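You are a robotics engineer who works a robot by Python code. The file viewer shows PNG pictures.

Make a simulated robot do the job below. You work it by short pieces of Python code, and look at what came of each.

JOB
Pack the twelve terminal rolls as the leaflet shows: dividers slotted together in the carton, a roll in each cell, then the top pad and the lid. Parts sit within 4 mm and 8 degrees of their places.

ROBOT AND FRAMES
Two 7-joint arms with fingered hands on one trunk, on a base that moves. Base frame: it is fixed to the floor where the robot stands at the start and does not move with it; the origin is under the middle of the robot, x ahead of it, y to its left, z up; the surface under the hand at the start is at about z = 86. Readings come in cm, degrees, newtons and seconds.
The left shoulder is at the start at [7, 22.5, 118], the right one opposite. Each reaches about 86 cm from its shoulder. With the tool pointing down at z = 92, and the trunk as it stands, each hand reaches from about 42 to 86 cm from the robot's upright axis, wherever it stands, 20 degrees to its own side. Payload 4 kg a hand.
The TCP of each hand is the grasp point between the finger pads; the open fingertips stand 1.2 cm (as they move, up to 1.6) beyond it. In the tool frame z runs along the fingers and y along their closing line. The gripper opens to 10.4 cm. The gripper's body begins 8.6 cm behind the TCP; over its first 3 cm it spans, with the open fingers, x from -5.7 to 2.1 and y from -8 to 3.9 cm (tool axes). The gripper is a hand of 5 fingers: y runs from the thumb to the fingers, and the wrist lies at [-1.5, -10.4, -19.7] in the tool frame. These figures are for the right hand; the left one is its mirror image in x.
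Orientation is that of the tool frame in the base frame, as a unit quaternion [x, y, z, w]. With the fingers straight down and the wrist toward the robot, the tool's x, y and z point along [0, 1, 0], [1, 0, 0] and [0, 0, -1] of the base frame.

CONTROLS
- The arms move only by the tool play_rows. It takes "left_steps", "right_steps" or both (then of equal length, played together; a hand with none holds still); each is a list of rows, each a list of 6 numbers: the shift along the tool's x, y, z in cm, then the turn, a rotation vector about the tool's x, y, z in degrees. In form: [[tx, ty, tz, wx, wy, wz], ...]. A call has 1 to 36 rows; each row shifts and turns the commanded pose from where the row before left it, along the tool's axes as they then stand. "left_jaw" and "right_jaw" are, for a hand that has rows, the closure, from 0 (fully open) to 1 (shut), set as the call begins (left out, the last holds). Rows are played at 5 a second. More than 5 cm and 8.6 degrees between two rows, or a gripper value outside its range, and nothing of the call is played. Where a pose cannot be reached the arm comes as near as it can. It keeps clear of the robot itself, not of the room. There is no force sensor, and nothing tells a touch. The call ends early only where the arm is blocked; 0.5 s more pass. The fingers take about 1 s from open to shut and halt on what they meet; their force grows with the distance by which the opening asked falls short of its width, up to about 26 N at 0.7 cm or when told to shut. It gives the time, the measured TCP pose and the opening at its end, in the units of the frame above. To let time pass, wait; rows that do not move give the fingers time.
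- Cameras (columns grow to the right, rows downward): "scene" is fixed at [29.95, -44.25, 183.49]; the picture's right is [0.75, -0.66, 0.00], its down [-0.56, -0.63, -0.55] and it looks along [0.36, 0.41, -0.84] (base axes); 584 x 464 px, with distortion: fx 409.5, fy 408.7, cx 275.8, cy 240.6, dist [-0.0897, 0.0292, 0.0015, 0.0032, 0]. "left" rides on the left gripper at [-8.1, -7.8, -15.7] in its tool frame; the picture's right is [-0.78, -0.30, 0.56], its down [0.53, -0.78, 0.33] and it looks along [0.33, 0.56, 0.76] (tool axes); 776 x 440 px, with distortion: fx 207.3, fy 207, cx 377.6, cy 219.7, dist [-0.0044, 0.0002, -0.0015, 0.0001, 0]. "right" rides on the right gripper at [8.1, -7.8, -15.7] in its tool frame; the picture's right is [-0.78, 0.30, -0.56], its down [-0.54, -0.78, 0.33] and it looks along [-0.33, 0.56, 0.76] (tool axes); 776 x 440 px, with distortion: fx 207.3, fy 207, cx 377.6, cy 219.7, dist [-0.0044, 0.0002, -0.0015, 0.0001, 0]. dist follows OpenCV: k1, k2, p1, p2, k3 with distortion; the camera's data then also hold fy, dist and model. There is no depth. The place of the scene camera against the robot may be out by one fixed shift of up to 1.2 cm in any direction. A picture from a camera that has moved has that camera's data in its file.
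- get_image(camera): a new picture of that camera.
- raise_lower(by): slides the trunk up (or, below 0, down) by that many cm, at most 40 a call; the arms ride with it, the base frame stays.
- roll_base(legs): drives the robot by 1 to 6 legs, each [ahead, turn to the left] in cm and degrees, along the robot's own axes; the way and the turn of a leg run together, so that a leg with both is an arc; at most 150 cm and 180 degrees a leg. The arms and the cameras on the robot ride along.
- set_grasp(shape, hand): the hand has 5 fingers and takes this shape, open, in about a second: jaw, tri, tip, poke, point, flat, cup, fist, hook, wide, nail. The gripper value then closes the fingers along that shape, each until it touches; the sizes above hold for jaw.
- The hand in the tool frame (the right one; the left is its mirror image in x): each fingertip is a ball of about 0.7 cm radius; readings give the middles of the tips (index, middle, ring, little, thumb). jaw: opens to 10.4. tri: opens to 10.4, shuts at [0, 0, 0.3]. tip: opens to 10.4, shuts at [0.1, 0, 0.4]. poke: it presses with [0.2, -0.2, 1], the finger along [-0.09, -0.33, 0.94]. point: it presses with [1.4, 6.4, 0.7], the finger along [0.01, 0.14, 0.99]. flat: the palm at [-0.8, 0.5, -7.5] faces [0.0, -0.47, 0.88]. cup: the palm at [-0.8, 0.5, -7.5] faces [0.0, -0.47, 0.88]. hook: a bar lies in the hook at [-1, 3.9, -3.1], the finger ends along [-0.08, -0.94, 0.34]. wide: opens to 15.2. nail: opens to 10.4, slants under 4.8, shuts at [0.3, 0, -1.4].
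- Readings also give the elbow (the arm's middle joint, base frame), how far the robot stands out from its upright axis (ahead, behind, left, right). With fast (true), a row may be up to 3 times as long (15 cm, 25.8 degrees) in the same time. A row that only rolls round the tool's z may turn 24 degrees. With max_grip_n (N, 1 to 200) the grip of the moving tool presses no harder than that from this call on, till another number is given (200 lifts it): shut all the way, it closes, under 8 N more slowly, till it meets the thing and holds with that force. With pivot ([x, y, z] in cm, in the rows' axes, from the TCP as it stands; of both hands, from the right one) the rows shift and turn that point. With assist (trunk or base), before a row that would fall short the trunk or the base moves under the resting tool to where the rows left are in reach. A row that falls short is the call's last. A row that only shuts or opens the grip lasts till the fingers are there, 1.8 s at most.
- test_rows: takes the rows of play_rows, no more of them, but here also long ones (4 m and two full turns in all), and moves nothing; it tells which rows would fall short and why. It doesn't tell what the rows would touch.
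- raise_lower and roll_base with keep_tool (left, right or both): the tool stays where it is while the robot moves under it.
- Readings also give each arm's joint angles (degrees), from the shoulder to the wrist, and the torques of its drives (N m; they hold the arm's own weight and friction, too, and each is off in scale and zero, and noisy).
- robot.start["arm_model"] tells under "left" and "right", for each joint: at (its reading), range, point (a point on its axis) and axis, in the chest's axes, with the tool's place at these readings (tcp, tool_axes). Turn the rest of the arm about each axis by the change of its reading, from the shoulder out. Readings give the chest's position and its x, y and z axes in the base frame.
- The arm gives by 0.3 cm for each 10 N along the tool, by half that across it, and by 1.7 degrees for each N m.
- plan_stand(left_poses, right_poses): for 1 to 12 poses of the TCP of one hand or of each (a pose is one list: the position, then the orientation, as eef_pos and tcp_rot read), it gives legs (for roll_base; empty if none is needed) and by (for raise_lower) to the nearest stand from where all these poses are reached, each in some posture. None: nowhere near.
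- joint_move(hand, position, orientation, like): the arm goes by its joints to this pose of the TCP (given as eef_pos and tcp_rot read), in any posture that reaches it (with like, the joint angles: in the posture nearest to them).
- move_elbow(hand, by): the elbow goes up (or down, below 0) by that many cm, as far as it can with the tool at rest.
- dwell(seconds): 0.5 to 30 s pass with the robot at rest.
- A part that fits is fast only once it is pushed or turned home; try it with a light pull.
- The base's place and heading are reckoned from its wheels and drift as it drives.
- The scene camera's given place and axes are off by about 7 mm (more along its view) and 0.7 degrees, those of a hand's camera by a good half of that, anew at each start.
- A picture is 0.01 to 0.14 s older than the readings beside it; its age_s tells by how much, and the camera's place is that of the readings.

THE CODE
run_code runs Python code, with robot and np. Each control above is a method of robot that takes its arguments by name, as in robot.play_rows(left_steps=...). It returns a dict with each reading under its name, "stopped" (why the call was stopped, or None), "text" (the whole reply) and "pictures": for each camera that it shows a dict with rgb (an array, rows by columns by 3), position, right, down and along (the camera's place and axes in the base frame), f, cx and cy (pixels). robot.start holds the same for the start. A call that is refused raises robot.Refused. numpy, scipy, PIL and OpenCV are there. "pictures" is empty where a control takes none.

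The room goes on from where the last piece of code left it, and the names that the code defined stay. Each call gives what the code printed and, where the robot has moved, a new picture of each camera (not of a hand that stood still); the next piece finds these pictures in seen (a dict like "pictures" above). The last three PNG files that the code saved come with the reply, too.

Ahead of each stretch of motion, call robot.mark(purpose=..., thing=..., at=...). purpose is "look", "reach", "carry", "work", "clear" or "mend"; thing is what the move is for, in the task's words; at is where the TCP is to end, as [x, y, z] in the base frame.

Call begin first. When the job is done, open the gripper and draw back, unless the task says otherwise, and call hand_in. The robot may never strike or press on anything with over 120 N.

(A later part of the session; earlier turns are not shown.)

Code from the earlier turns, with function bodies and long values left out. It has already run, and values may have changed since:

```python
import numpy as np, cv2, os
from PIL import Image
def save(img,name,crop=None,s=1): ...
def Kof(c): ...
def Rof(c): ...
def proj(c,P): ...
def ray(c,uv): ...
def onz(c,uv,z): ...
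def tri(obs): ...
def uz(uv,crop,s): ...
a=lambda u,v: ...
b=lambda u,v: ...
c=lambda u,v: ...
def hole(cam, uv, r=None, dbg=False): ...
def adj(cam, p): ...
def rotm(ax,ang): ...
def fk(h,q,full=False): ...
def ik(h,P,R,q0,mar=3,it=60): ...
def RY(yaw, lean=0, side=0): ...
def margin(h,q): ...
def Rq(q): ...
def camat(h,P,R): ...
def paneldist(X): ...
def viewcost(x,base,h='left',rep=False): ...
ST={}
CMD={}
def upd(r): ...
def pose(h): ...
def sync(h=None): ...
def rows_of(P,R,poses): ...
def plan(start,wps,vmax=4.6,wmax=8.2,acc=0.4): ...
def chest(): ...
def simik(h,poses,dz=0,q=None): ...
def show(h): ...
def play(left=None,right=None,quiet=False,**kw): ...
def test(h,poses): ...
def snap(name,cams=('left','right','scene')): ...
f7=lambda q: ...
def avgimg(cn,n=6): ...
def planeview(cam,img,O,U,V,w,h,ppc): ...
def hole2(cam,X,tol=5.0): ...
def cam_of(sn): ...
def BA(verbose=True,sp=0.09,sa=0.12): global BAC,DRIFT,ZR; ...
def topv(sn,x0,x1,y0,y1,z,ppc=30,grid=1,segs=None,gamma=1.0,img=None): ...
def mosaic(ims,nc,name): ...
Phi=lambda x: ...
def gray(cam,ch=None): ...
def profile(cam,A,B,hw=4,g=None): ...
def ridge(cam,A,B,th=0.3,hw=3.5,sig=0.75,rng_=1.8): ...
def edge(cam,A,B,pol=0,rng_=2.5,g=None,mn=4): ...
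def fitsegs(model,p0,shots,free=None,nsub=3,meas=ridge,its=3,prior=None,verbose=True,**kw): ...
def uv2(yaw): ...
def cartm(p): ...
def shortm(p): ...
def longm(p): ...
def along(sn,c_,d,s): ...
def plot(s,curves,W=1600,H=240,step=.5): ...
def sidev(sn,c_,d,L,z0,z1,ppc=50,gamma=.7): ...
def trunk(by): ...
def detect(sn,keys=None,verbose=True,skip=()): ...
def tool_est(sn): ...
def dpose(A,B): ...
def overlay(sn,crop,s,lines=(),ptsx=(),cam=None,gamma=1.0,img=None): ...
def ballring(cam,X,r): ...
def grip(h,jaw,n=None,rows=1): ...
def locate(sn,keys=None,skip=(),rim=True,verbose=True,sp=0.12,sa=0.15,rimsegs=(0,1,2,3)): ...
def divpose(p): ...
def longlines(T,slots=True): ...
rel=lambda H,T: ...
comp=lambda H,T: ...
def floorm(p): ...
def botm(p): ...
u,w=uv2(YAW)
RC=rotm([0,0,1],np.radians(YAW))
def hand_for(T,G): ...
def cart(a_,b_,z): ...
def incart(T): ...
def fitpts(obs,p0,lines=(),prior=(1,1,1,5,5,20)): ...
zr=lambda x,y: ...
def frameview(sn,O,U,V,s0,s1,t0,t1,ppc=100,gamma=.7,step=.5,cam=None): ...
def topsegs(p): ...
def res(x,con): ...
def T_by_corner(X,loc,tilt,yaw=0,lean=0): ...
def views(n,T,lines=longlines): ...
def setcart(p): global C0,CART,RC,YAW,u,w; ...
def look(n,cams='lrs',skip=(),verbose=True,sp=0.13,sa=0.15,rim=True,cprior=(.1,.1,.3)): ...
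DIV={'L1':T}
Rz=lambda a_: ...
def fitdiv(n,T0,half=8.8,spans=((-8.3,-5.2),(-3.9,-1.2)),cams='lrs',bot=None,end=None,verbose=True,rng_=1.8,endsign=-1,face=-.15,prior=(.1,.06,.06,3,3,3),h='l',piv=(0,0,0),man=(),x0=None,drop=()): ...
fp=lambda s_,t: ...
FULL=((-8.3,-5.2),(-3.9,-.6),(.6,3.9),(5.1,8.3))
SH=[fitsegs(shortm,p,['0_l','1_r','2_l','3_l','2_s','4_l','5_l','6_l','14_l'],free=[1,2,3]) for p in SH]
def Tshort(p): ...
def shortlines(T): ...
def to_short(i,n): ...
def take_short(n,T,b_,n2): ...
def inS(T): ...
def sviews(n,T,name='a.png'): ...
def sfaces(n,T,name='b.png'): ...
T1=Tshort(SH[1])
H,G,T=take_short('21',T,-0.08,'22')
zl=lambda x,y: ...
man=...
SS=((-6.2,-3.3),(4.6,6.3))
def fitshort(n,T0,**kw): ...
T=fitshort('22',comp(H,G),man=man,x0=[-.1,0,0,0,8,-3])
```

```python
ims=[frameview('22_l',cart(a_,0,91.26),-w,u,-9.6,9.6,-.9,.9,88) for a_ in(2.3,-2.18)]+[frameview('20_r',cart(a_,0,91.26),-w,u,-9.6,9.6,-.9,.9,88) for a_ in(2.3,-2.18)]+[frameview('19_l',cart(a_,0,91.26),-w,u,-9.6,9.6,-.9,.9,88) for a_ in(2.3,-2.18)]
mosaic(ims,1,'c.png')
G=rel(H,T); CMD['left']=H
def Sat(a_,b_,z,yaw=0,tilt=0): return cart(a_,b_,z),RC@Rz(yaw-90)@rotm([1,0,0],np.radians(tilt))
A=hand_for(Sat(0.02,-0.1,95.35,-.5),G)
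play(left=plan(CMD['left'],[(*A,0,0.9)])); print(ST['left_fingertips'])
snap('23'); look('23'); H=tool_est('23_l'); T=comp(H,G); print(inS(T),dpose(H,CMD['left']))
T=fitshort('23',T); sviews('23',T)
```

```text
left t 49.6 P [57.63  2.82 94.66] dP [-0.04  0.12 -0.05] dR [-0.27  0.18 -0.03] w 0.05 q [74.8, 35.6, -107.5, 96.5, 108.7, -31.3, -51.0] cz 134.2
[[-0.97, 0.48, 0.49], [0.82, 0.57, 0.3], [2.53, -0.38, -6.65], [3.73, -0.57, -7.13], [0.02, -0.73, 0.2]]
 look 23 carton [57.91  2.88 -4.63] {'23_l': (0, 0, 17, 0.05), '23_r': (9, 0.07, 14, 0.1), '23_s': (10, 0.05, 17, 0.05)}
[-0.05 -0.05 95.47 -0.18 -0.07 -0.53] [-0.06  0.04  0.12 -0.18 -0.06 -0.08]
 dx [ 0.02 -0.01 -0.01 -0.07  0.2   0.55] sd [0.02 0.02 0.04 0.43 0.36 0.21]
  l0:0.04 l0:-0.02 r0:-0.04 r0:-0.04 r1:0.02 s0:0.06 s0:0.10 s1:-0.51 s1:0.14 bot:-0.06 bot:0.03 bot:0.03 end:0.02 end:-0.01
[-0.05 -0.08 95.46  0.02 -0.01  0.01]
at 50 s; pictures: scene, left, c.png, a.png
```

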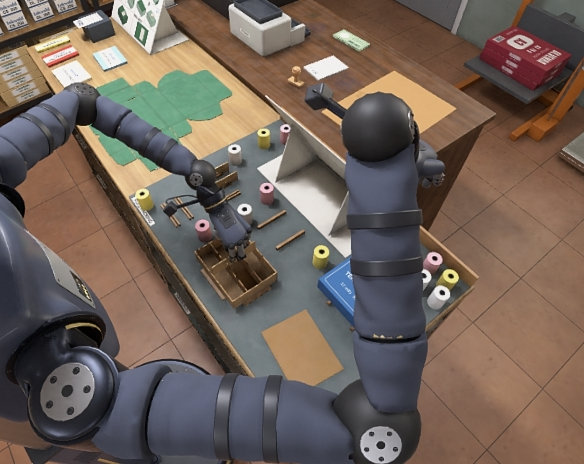

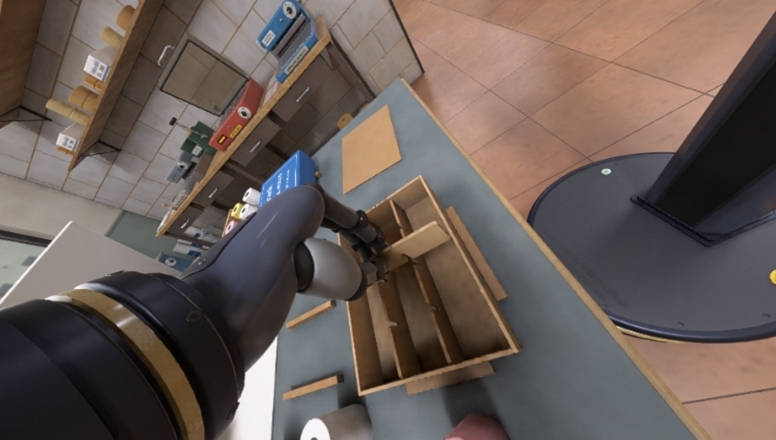

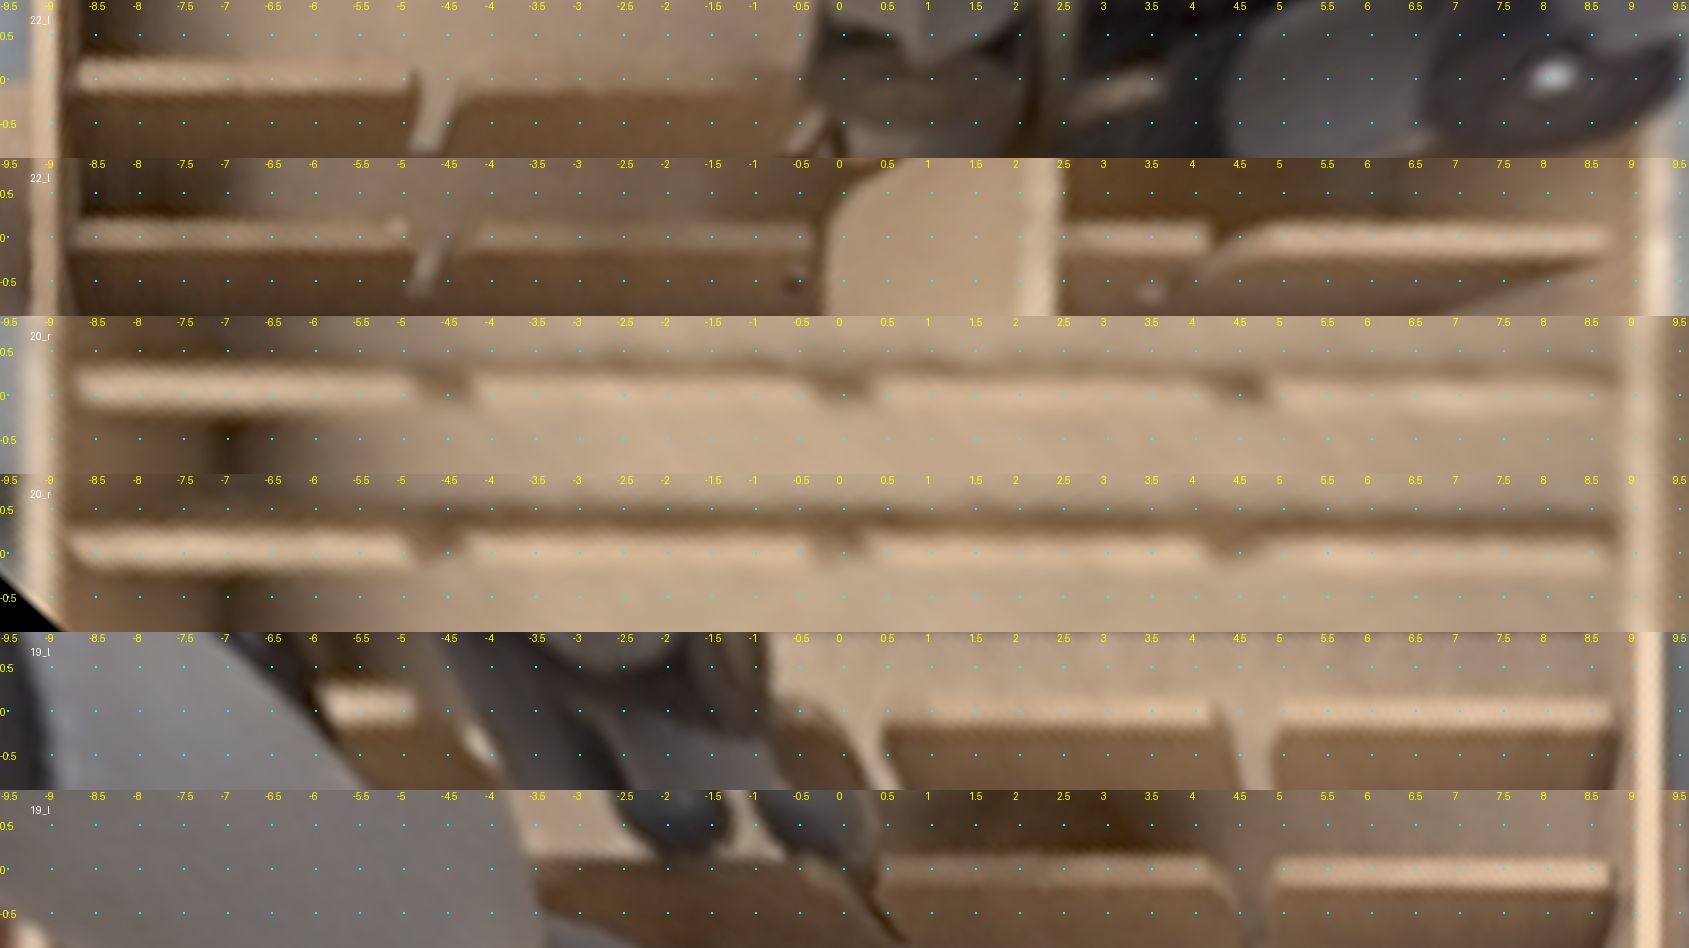

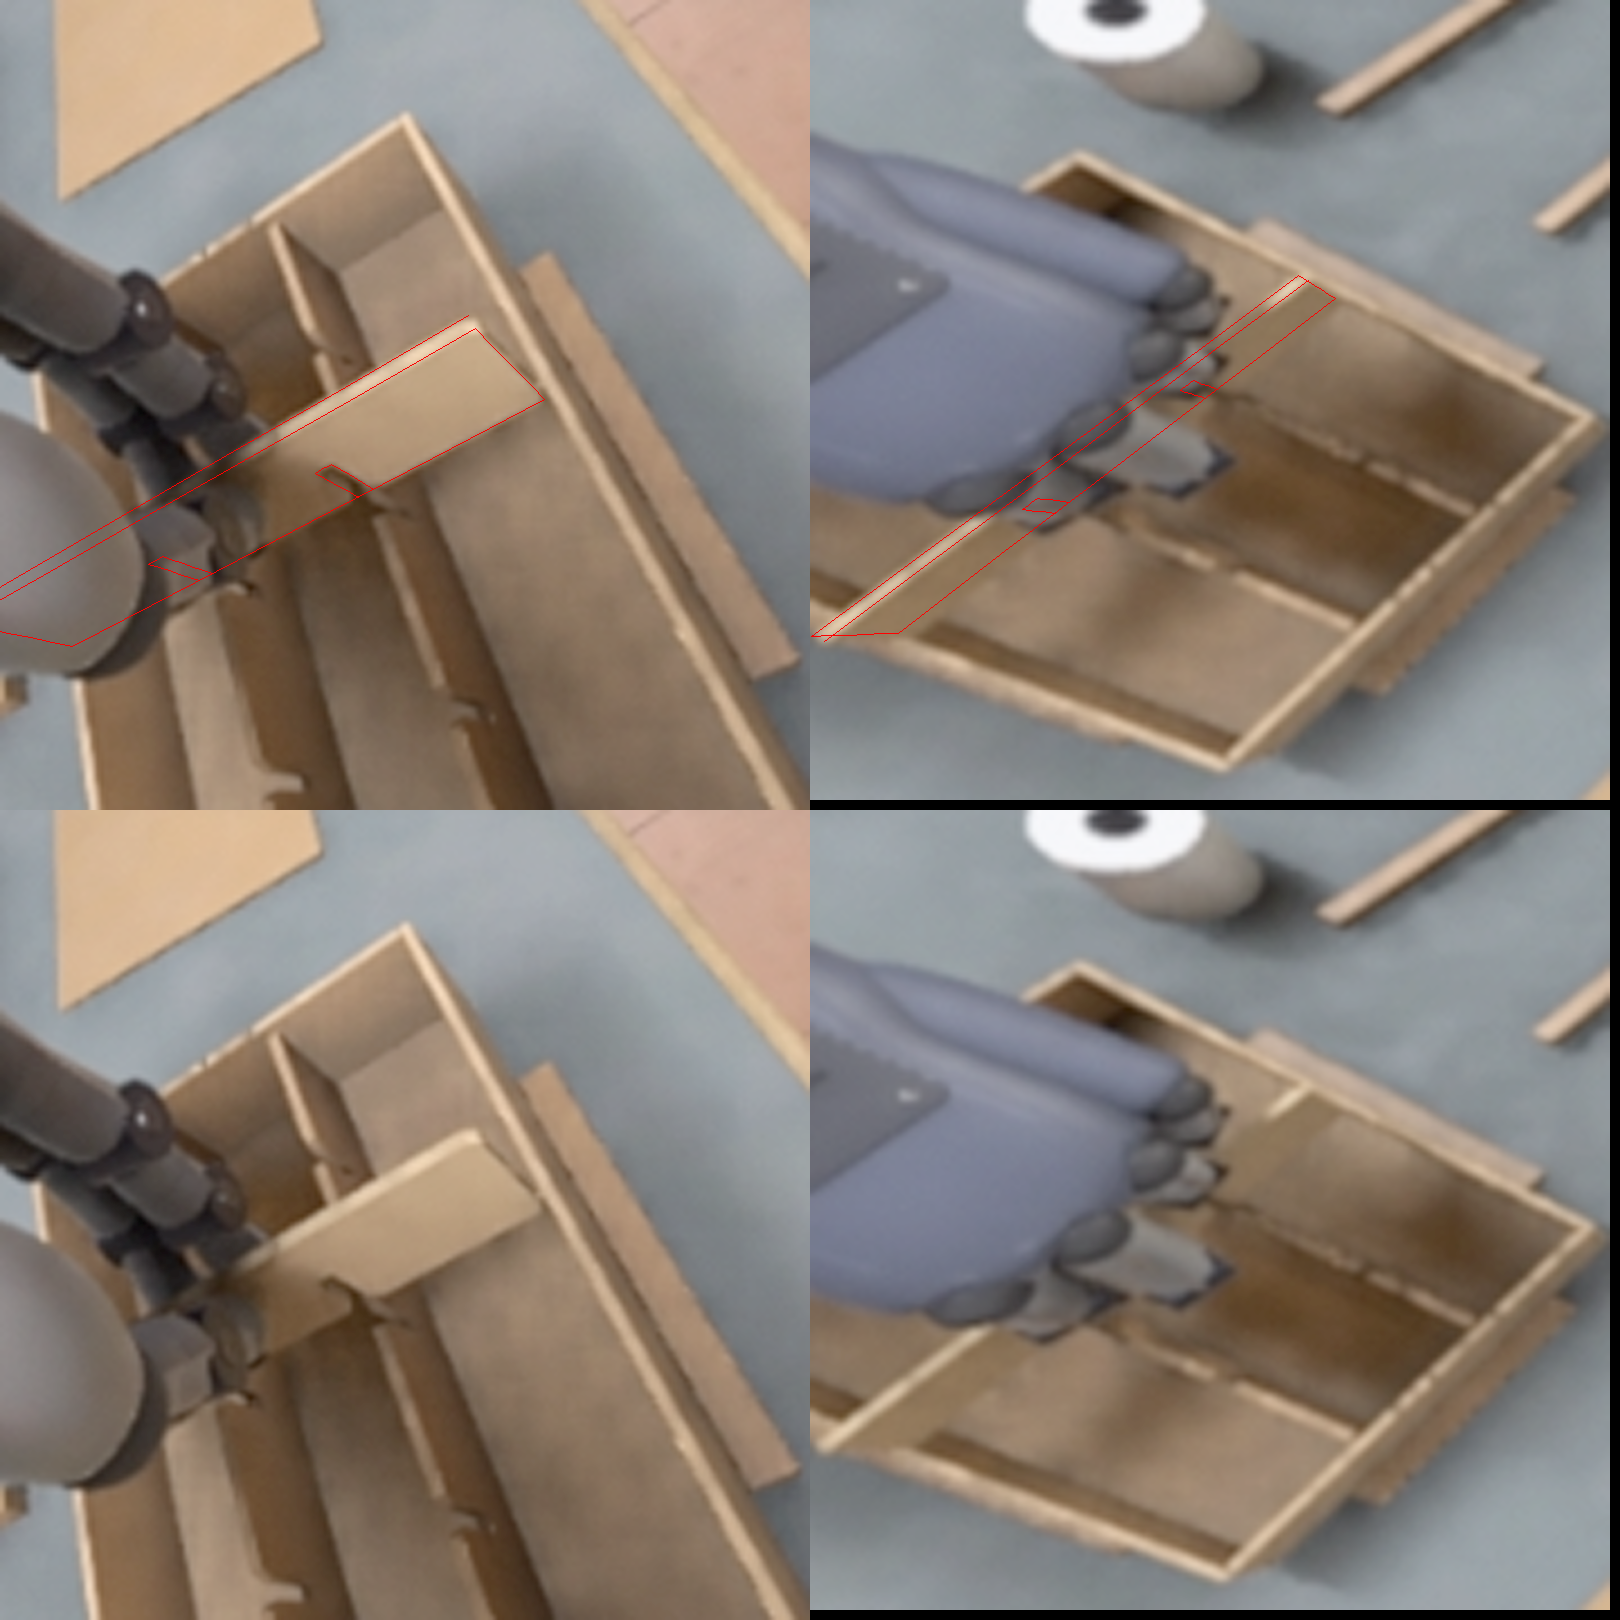

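```python
G=rel(H,T); CMD['left']=H
A=hand_for(Sat(0.01,-0.01,95.3,-.2),G); B=hand_for(Sat(0.01,-0.01,94.45,-.2),G)
play(left=plan(CMD['left'],[(*A,0.05,0.2),(*B,0,0.28)])); print(ST['left_fingertips'],ST['left_joint torques'])
snap('24'); look('24'); H=tool_est('24_l'); T=comp(H,G); print(inS(T),dpose(H,CMD['left']))
T=fitshort('24',T,bot=[(-6.1,-4.6),(-4.6,-3.0)]); sviews('24',T)
```

```text
left t 50.7 P [57.85  2.84 93.57] dP [ 0.17  0.03 -0.25] dR [-0.07  0.23  0.25] w 0.05 q [73.3, 35.1, -107.1, 95.1, 108.8, -31.2, -52.4] cz 134.2
[[-0.97, 0.48, 0.49], [0.82, 0.57, 0.3], [2.53, -0.38, -6.65], [3.73, -0.57, -7.13], [0.02, -0.73, 0.2]] [13.65, 0.52, 6.5, 1.77, 0.33, 0.67, -0.02]
 look 24 carton [57.92  2.88 -4.64] {'24_l': (0, 0, 17, 0.05), '24_r': (9, 0.09, 13, 0.06), '24_s': (10, 0.05, 17, 0.05)}
[ 0.02 -0.03 94.44 -0.01  0.01  0.02] [ 0.02 -0.02 -0.01 -0.01  0.01  0.22]
 dx [-0.01 -0.01 -0.   -0.08 -0.15  0.2 ] sd [0.02 0.02 0.04 0.56 0.39 0.26]
  l0:0.06 l0:-0.05 r0:-0.06 r0:-0.06 r1:0.29 r1:-0.11 s0:0.10 s0:0.10 s1:-0.30 s1:0.05 bot:-0.04 bot:0.04 end:0.01
[ 0.02 -0.02 94.43 -0.16  0.09  0.22]
at 51 s; pictures: scene, left, a.png
```

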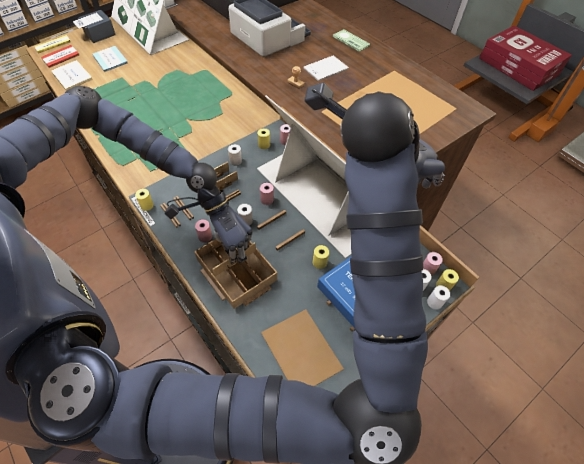

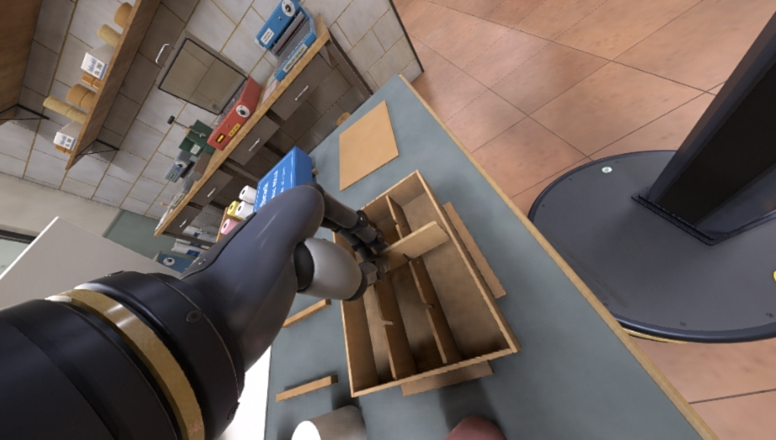

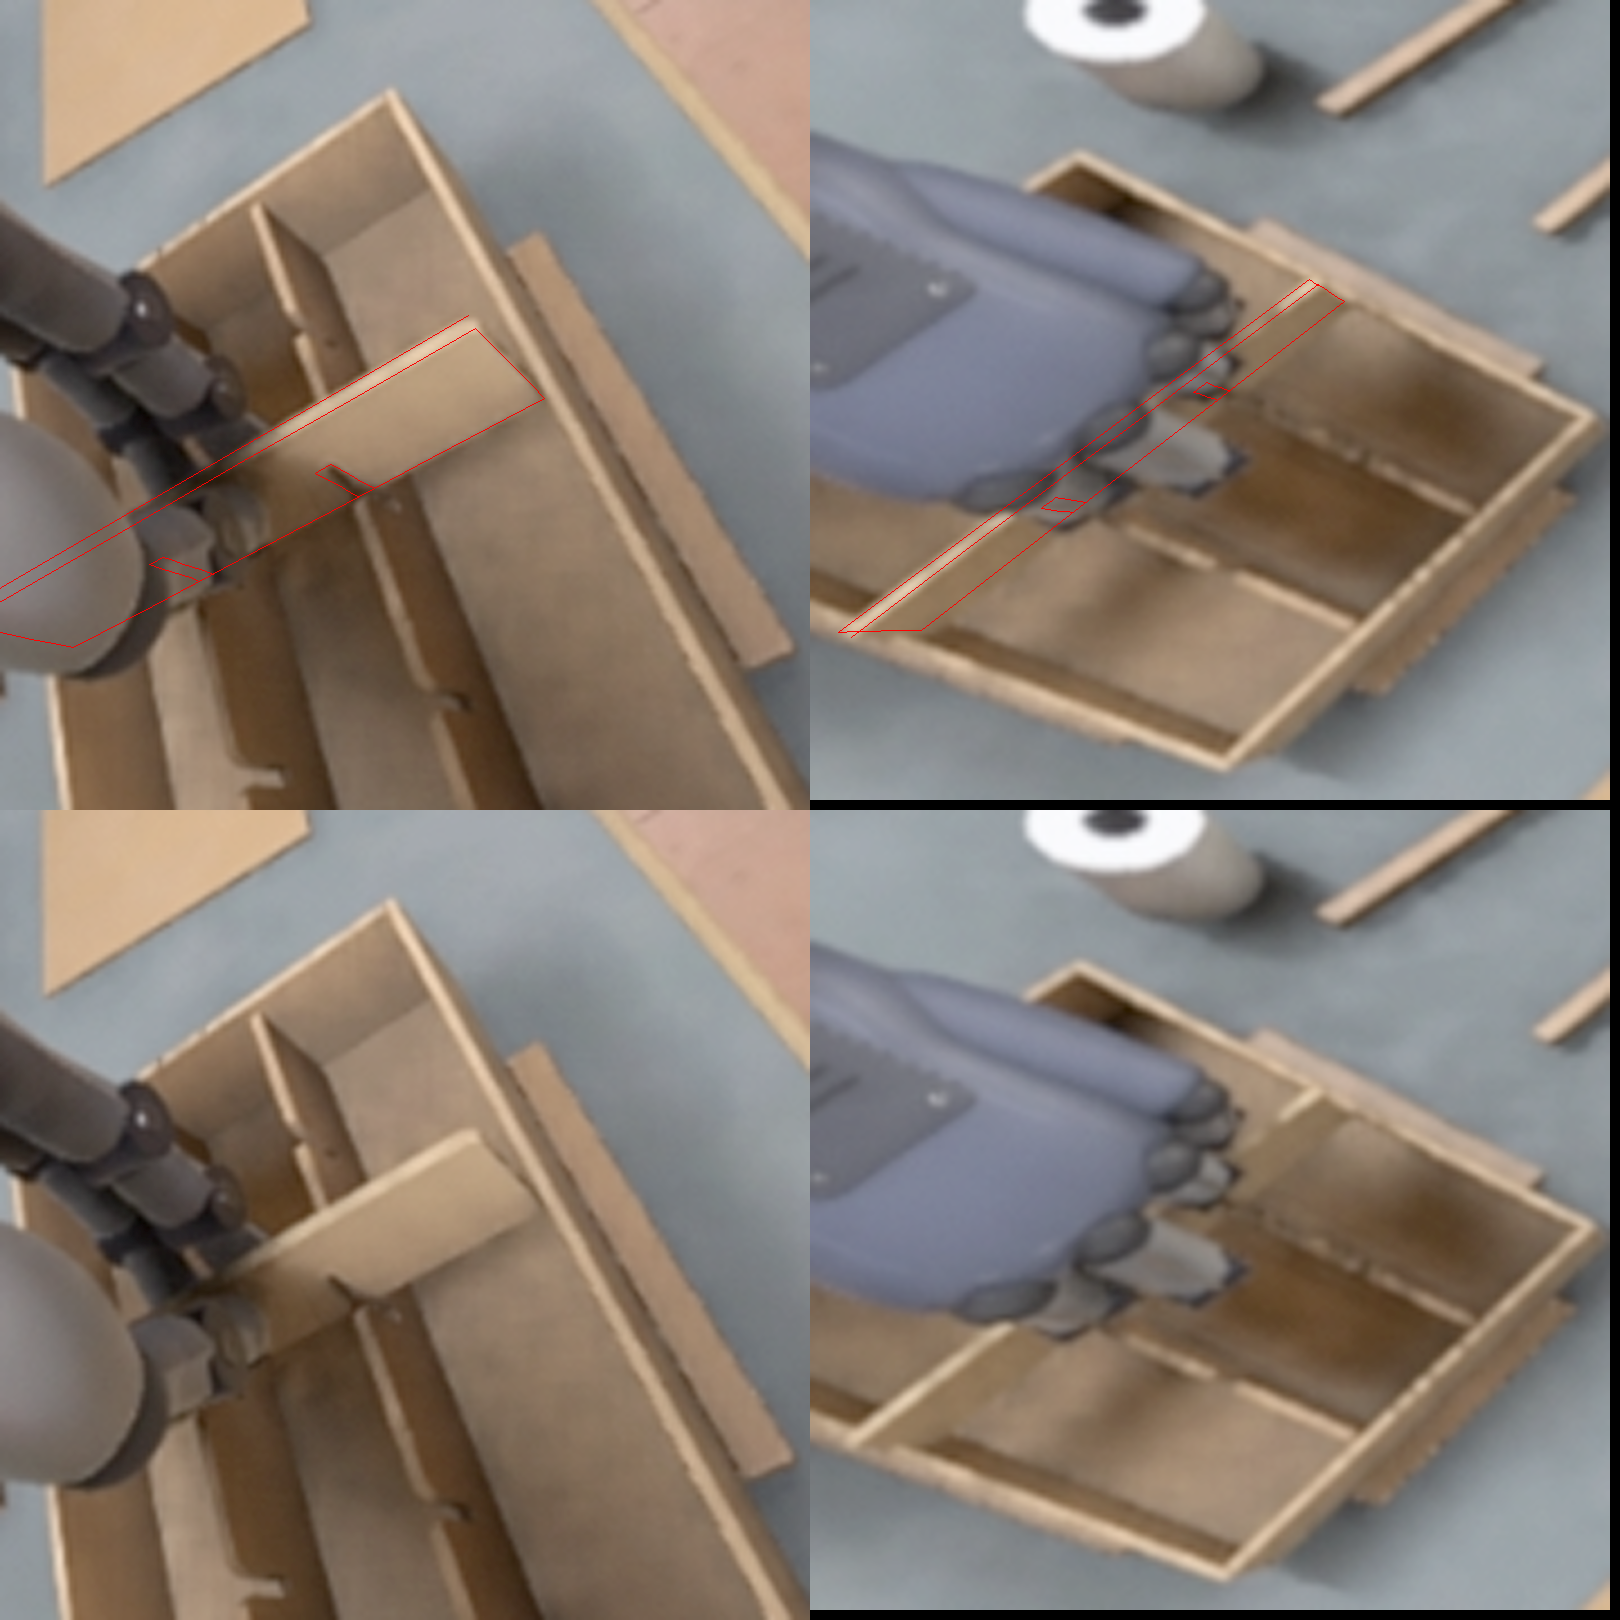

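```python
B=hand_for(Sat(0.02,-0.01,91.27,-.3),G)
play(left=plan(CMD['left'],[(*B,0,0.5)])); print(ST['left_fingertips'],ST['left_joint torques'])
snap('25'); look('25'); H=tool_est('25_l'); T=comp(H,G); print(inS(T),dpose(H,CMD['left']))
T=fitshort('25',T,bot=[(-6.1,-4.6)]); sviews('25',T)
for k in('L1','L2'):
    print(k,incart(fitdiv('25',DIV[k],spans=((-8.3,-5.2),(5.1,8.3)),prior=(.3,.01,.1,.5,.01,3))))
```

```text
left t 52.5 P [57.67  2.9  90.59] dP [-0.03  0.1  -0.05] dR [-0.07  0.23  0.36] w 0.05 q [70.0, 33.5, -107.7, 91.2, 110.4, -29.5, -56.9] cz 134.17
[[-0.97, 0.48, 0.49], [0.82, 0.57, 0.3], [2.53, -0.38, -6.65], [3.73, -0.57, -7.13], [0.02, -0.73, 0.2]] [13.34, 1.52, 6.26, 1.89, 0.36, 0.46, -0.08]
 look 25 carton [57.92  2.88 -4.64] {'25_l': (0, 0, 18, 0.04), '25_r': (9, 0.08, 14, 0.05), '25_s': (10, 0.07, 16, 0.08)}
[-0.02 -0.02 91.26  0.01  0.01  0.03] [-0.04 -0.01 -0.01  0.01  0.01  0.33]
 dx [ 0.01 -0.02  0.01  0.2  -0.01  0.05] sd [0.03 0.03 0.05 0.58 0.52 0.26]
  l0:0.04 l0:-0.03 r0:-0.09 r0:-0.04 r1:-0.03 s0:0.10 s0:0.15 s1:0.05 bot:0.01 end:0.04
[-0.05 -0.02 91.27 -0.   -0.18  0.08]
 dx [-0.05 -0.    0.04  0.29  0.    0.54] sd [0.04 0.01 0.07 0.47 0.01 0.31]
  l1:-0.05 r0:-0.00 r0:-0.05 s0:0.09 s0:-0.01 s1:0.20
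L1 [ 2.24 -0.16 91.3   0.16  0.21  0.16]
 dx [-0.13 -0.    0.08  1.01  0.    0.68] sd [0.02 0.01 0.04 0.32 0.01 0.13]
  l0:0.08 l0:-0.02 l1:0.03 l1:-0.02 r0:0.04 r0:-0.06 r1:0.21 s0:-0.01 s0:-0.11 s1:-0.25 s1:-0.60
L2 [-2.32 -0.04 91.34  1.05 -0.21  0.38]
at 53 s; pictures: scene, left, a.png
```

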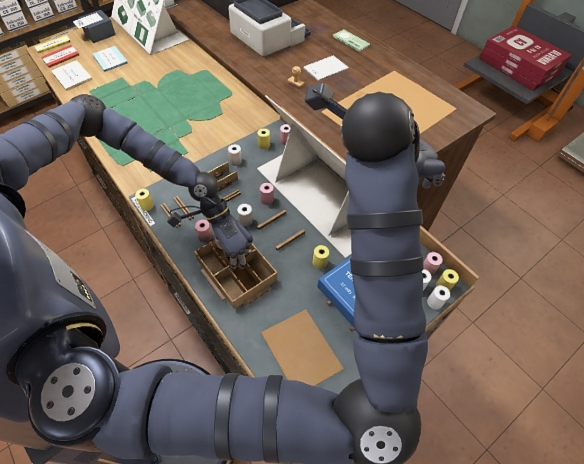

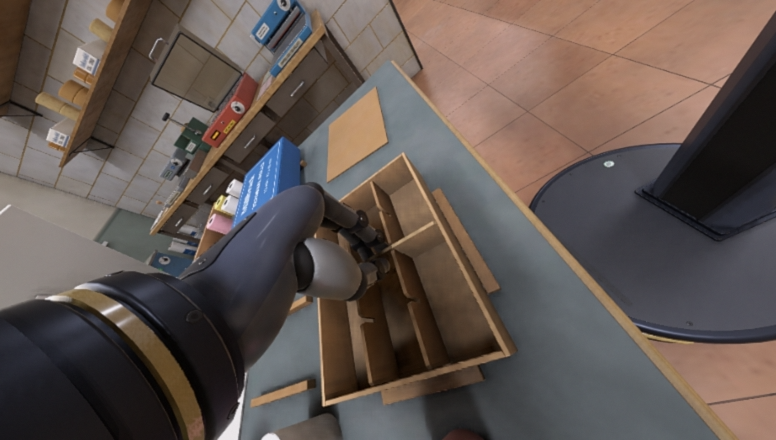

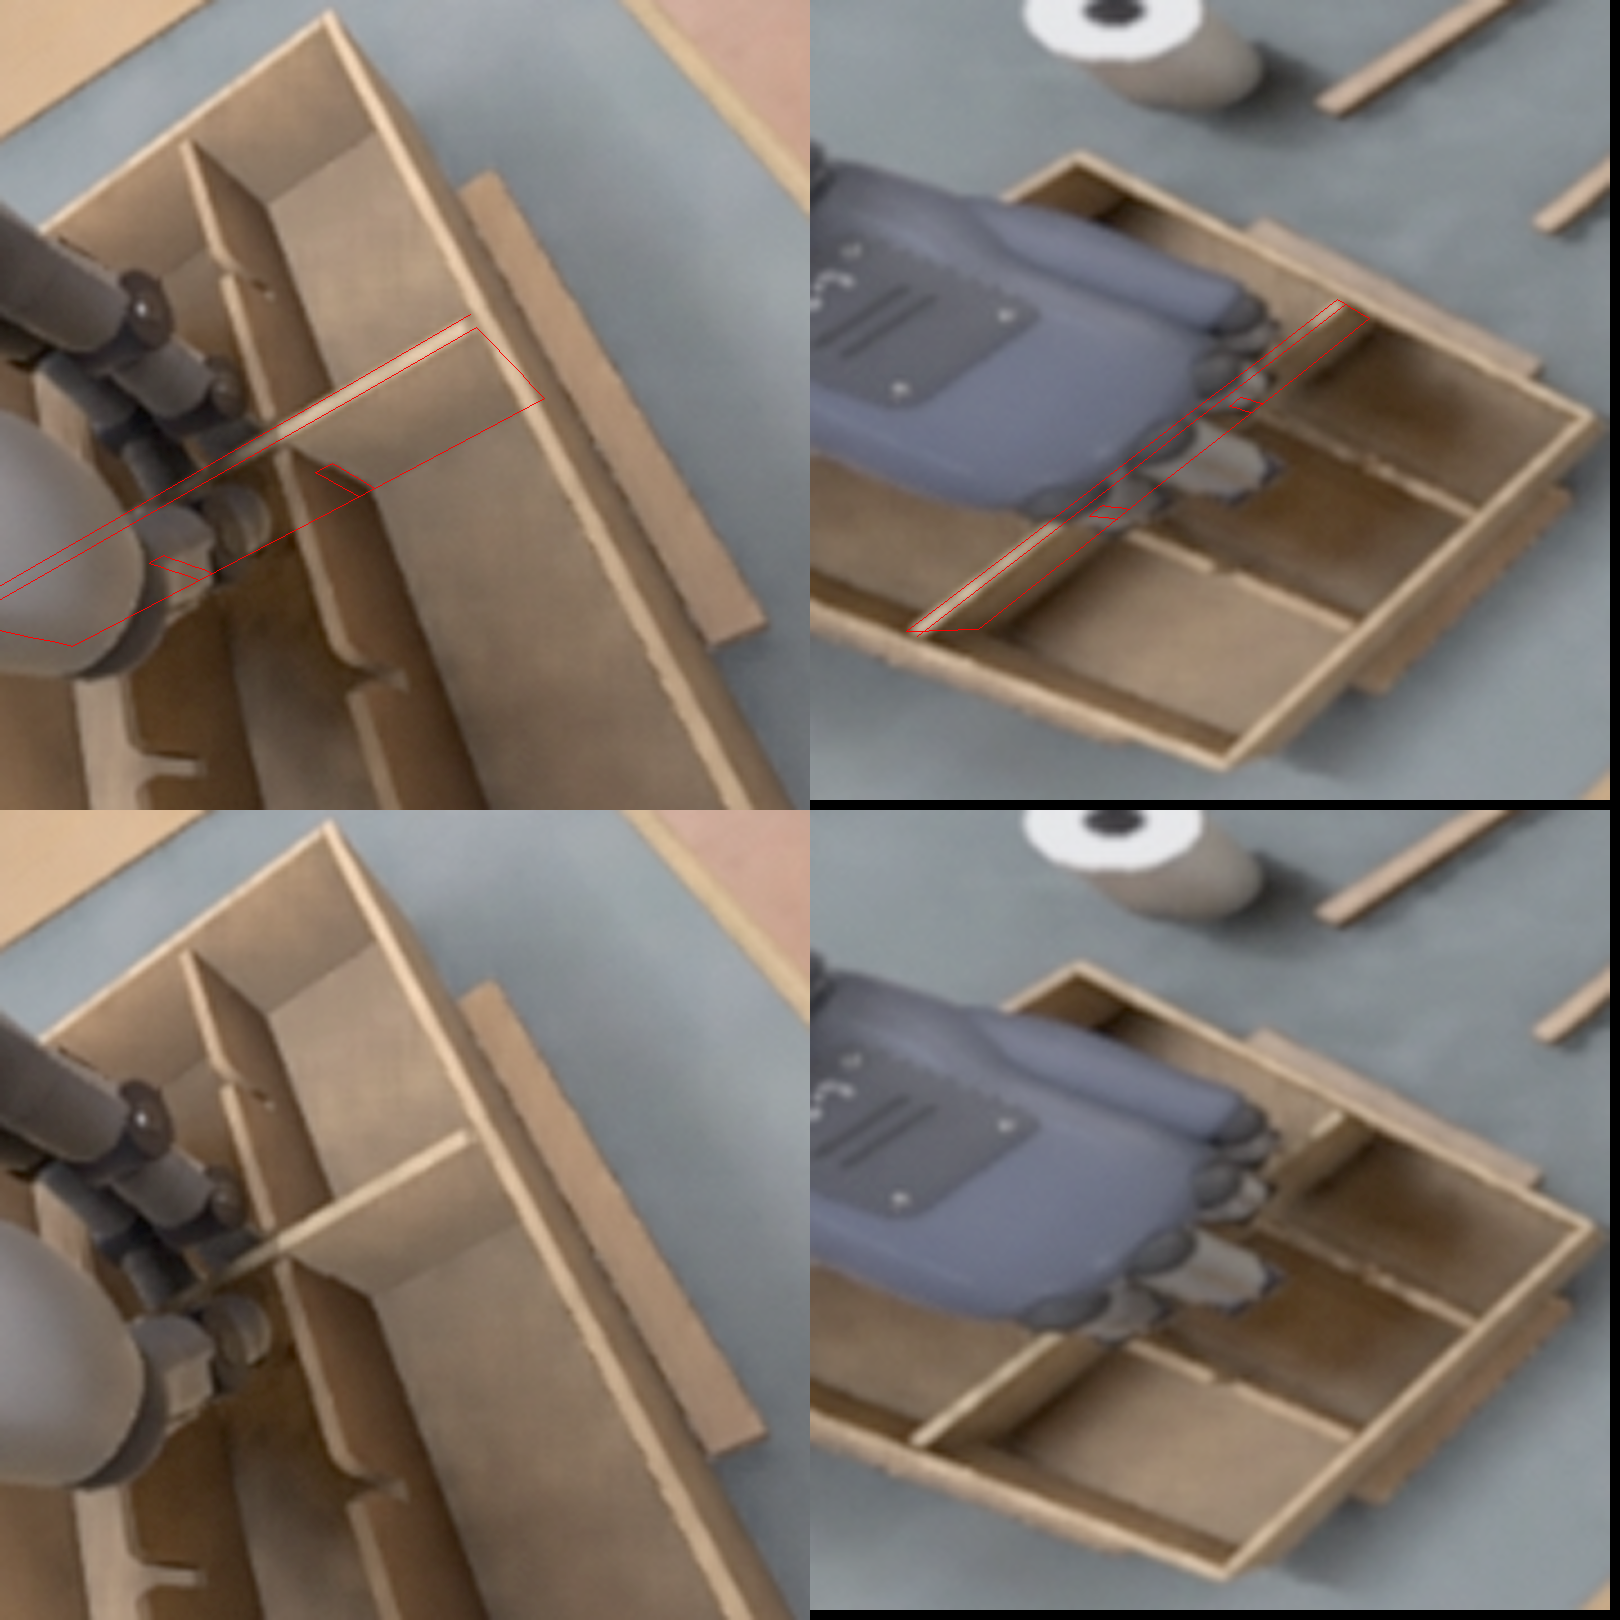

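```python
DIV['S0']=T
robot.mark(purpose='clear',thing='short divider',at=[float(x) for x in CMD['left'][0]+[0,0,6]])
grip('left',0.86)
H,T=to_short(1,'26')
print(inS(fitdiv('26',DIV['S0'],spans=((-6.2,-2.8),(-1.8,1.8),(2.8,6.2)),prior=(.3,.01,.3,2,.01,3),cams='rs')))
```

```text
left t 54.1 P [57.67  2.94 90.59] dP [-0.03  0.14 -0.05] dR [-0.07  0.23  0.36] w 1.44 q [70.0, 33.6, -107.7, 91.2, 110.4, -29.5, -56.9] cz 134.17
  tips [-0.92, 1.36, 0.38] [0.83, 1.34, 0.45] [0.04, -1.57, 0.29]
left t 57.6 P [71.84 28.82 90.17] dP [-0.09  0.11 -0.2 ] dR [0.24 0.33 0.31] w 1.55 q [67.4, 34.3, -94.4, 38.6, 131.3, -70.0, -105.4] cz 134.17
 look 26 carton [57.93  2.88 -4.68] {'26_l': (4, 0.27, 16, 0.04), '26_r': (9, 0.1, 16, 0.09), '26_s': (10, 0.05, 20, 0.06)}
[-0.16  0.04 -0.06  0.24  0.21  0.17]
[ 0.16  0.02 -0.66]
L1 [ 2.27 -0.16 91.27 -0.13  0.21 -0.17]
L2 [-2.26 -0.05 91.26  0.04 -0.21 -0.04]
 dx [ 0.05 -0.    0.13 -0.01  0.   -0.56] sd [0.05 0.01 0.13 1.45 0.01 0.59]
  r0:-0.01 r0:-0.01 r1:-0.00 r1:0.00 r2:-0.05 r2:0.01 s0:0.00 s0:0.00 s1:0.05 s1:-0.00 s2:0.05 s2:-0.00
[-0.06 -0.08 91.4  -0.   -0.18 -0.44]
at 58 s; pictures: scene, left, a.png
```

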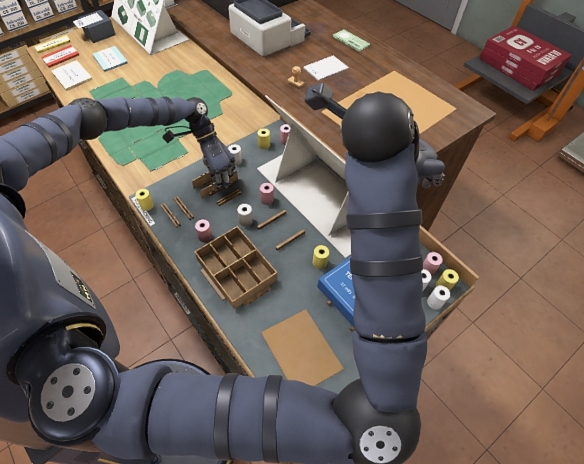

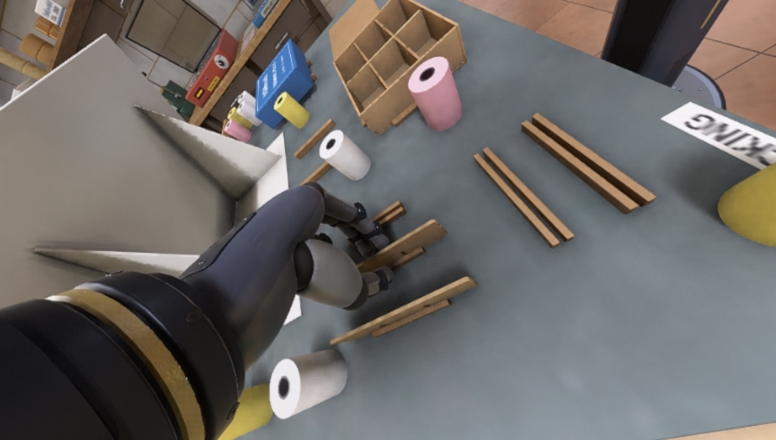

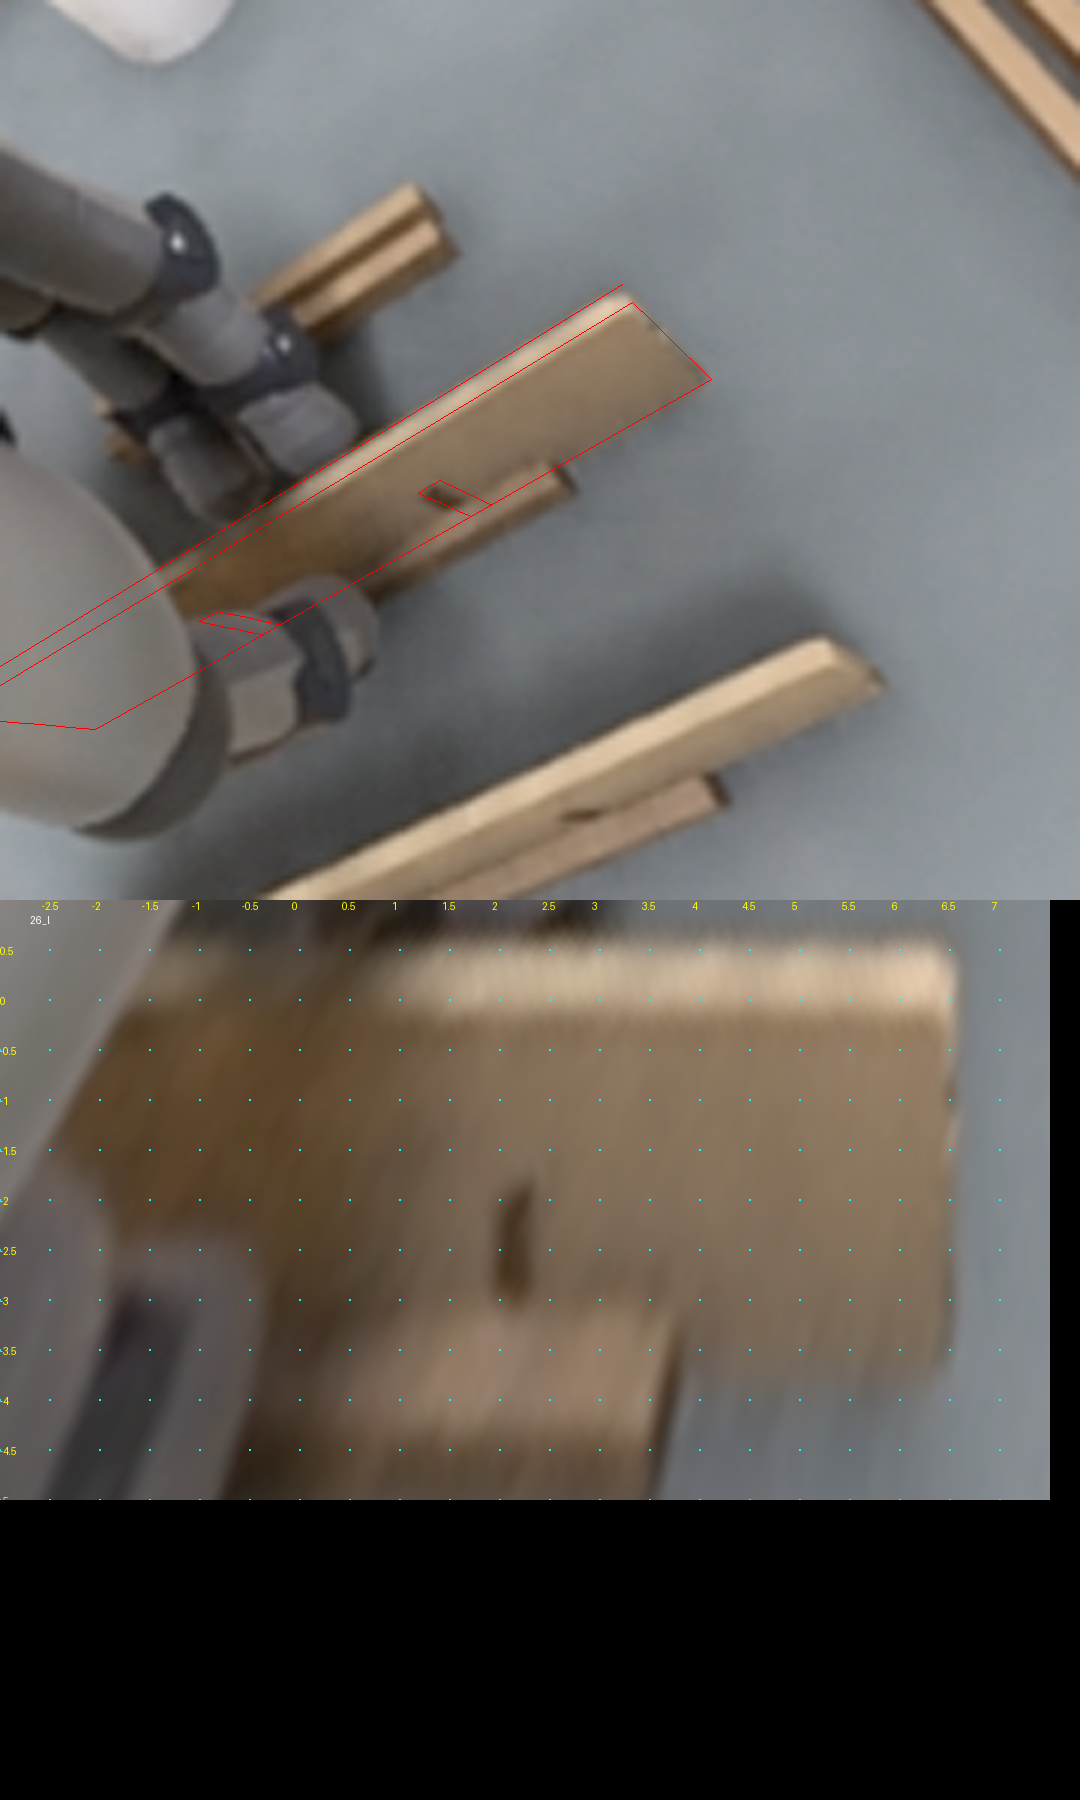

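```python
def take_short(n,T,b_,n2):
    grip('left',1.0,7)
    snap(n,('left',)); look(n,cams='l',cprior=(.005,.005,.01)); H=tool_est(n+'_l'); G=rel(H,T); print(G[0])
    CMD['left']=H; P,R=H
    A=hand_for(Sat(0.02-0.2,b_+0.1,95.65),G)
    robot.mark(purpose='carry',thing='short divider',at=[float(x) for x in hand_for(Sat(0,b_,91.25),G)[0]])
    tr=plan(CMD['left'],[(P+[0,0,1.5],R,0,1.0),(P+[0,0,9.3],R,2.5,3.5),(A[0]+[0,0,4.3],A[1],3),(*A,0,1.4)])
    print(len(tr),simik('left',tr))
    play(left=tr); print(ST['left_fingertips'])
    snap(n2); look(n2); H=tool_est(n2+'_l'); T=comp(H,G); print(inS(T),dpose(H,CMD['left']))
    return H,G,T
H,G,T=take_short('27',T,-4.57,'28')
sviews('28',T,'c.png')
T=fitshort('28',comp(H,G),x0=[-.05,0,0,0,2,-1],rng_=2.5)
sviews('28',T)
```

```text
left t 59.1 P [71.84 28.78 90.21] dP [-0.09  0.07 -0.16] dR [0.24 0.33 0.31] w 0.21 q [67.4, 34.4, -94.4, 38.8, 131.2, -69.9, -105.2] cz 134.17
  tips [-0.93, 0.53, 0.5] [0.8, 0.51, 0.34] [0.0, -0.88, 0.27]
 look 27 carton [57.93  2.88 -4.68] {'27_l': (4, 0.2, 16, 0.05)}
[ 0.16 -0.04 -0.6 ]
14 (array([  80.19,   25.65, -111.95,   95.17,  101.12,  -32.3 ,  -36.58]), np.float64(0.02), np.float64(33.2))
left t 62.4 P [57.11 -1.32 94.94] dP [-0.12  0.26 -0.11] dR [-0.1   0.26  0.04] w 0.07 q [78.8, 26.0, -110.9, 94.7, 100.2, -32.9, -36.8] cz 134.51
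[[-0.93, 0.53, 0.5], [0.8, 0.51, 0.34], [2.37, -0.49, -6.5], [3.58, -0.6, -6.97], [0.0, -0.88, 0.27]]
 look 28 carton [57.92  2.88 -4.61] {'28_l': (2, 0.05, 14, 0.02), '28_r': (9, 0.1, 15, 0.06), '28_s': (9, 0.05, 16, 0.06)}
[-0.23 -4.41 95.67  0.06  0.01  0.1 ] [-0.06  0.06  0.02  0.06  0.01  0.17]
 dx [-0.2   0.07  0.02 -1.44  1.95 -0.03] sd [0.02 0.03 0.04 0.51 0.35 0.2 ]
  l0:0.04 l0:-0.07 r0:-0.05 r0:-0.00 r1:0.02 s0:0.00 s0:0.10 s1:-0.16 s1:0.19 bot:0.03 bot:0.05 bot:-0.04 end:-0.26 end:1.64
[-0.14 -4.24 95.69  2.01  1.45  0.07]
at 62 s; pictures: scene, left, c.png, a.png
```

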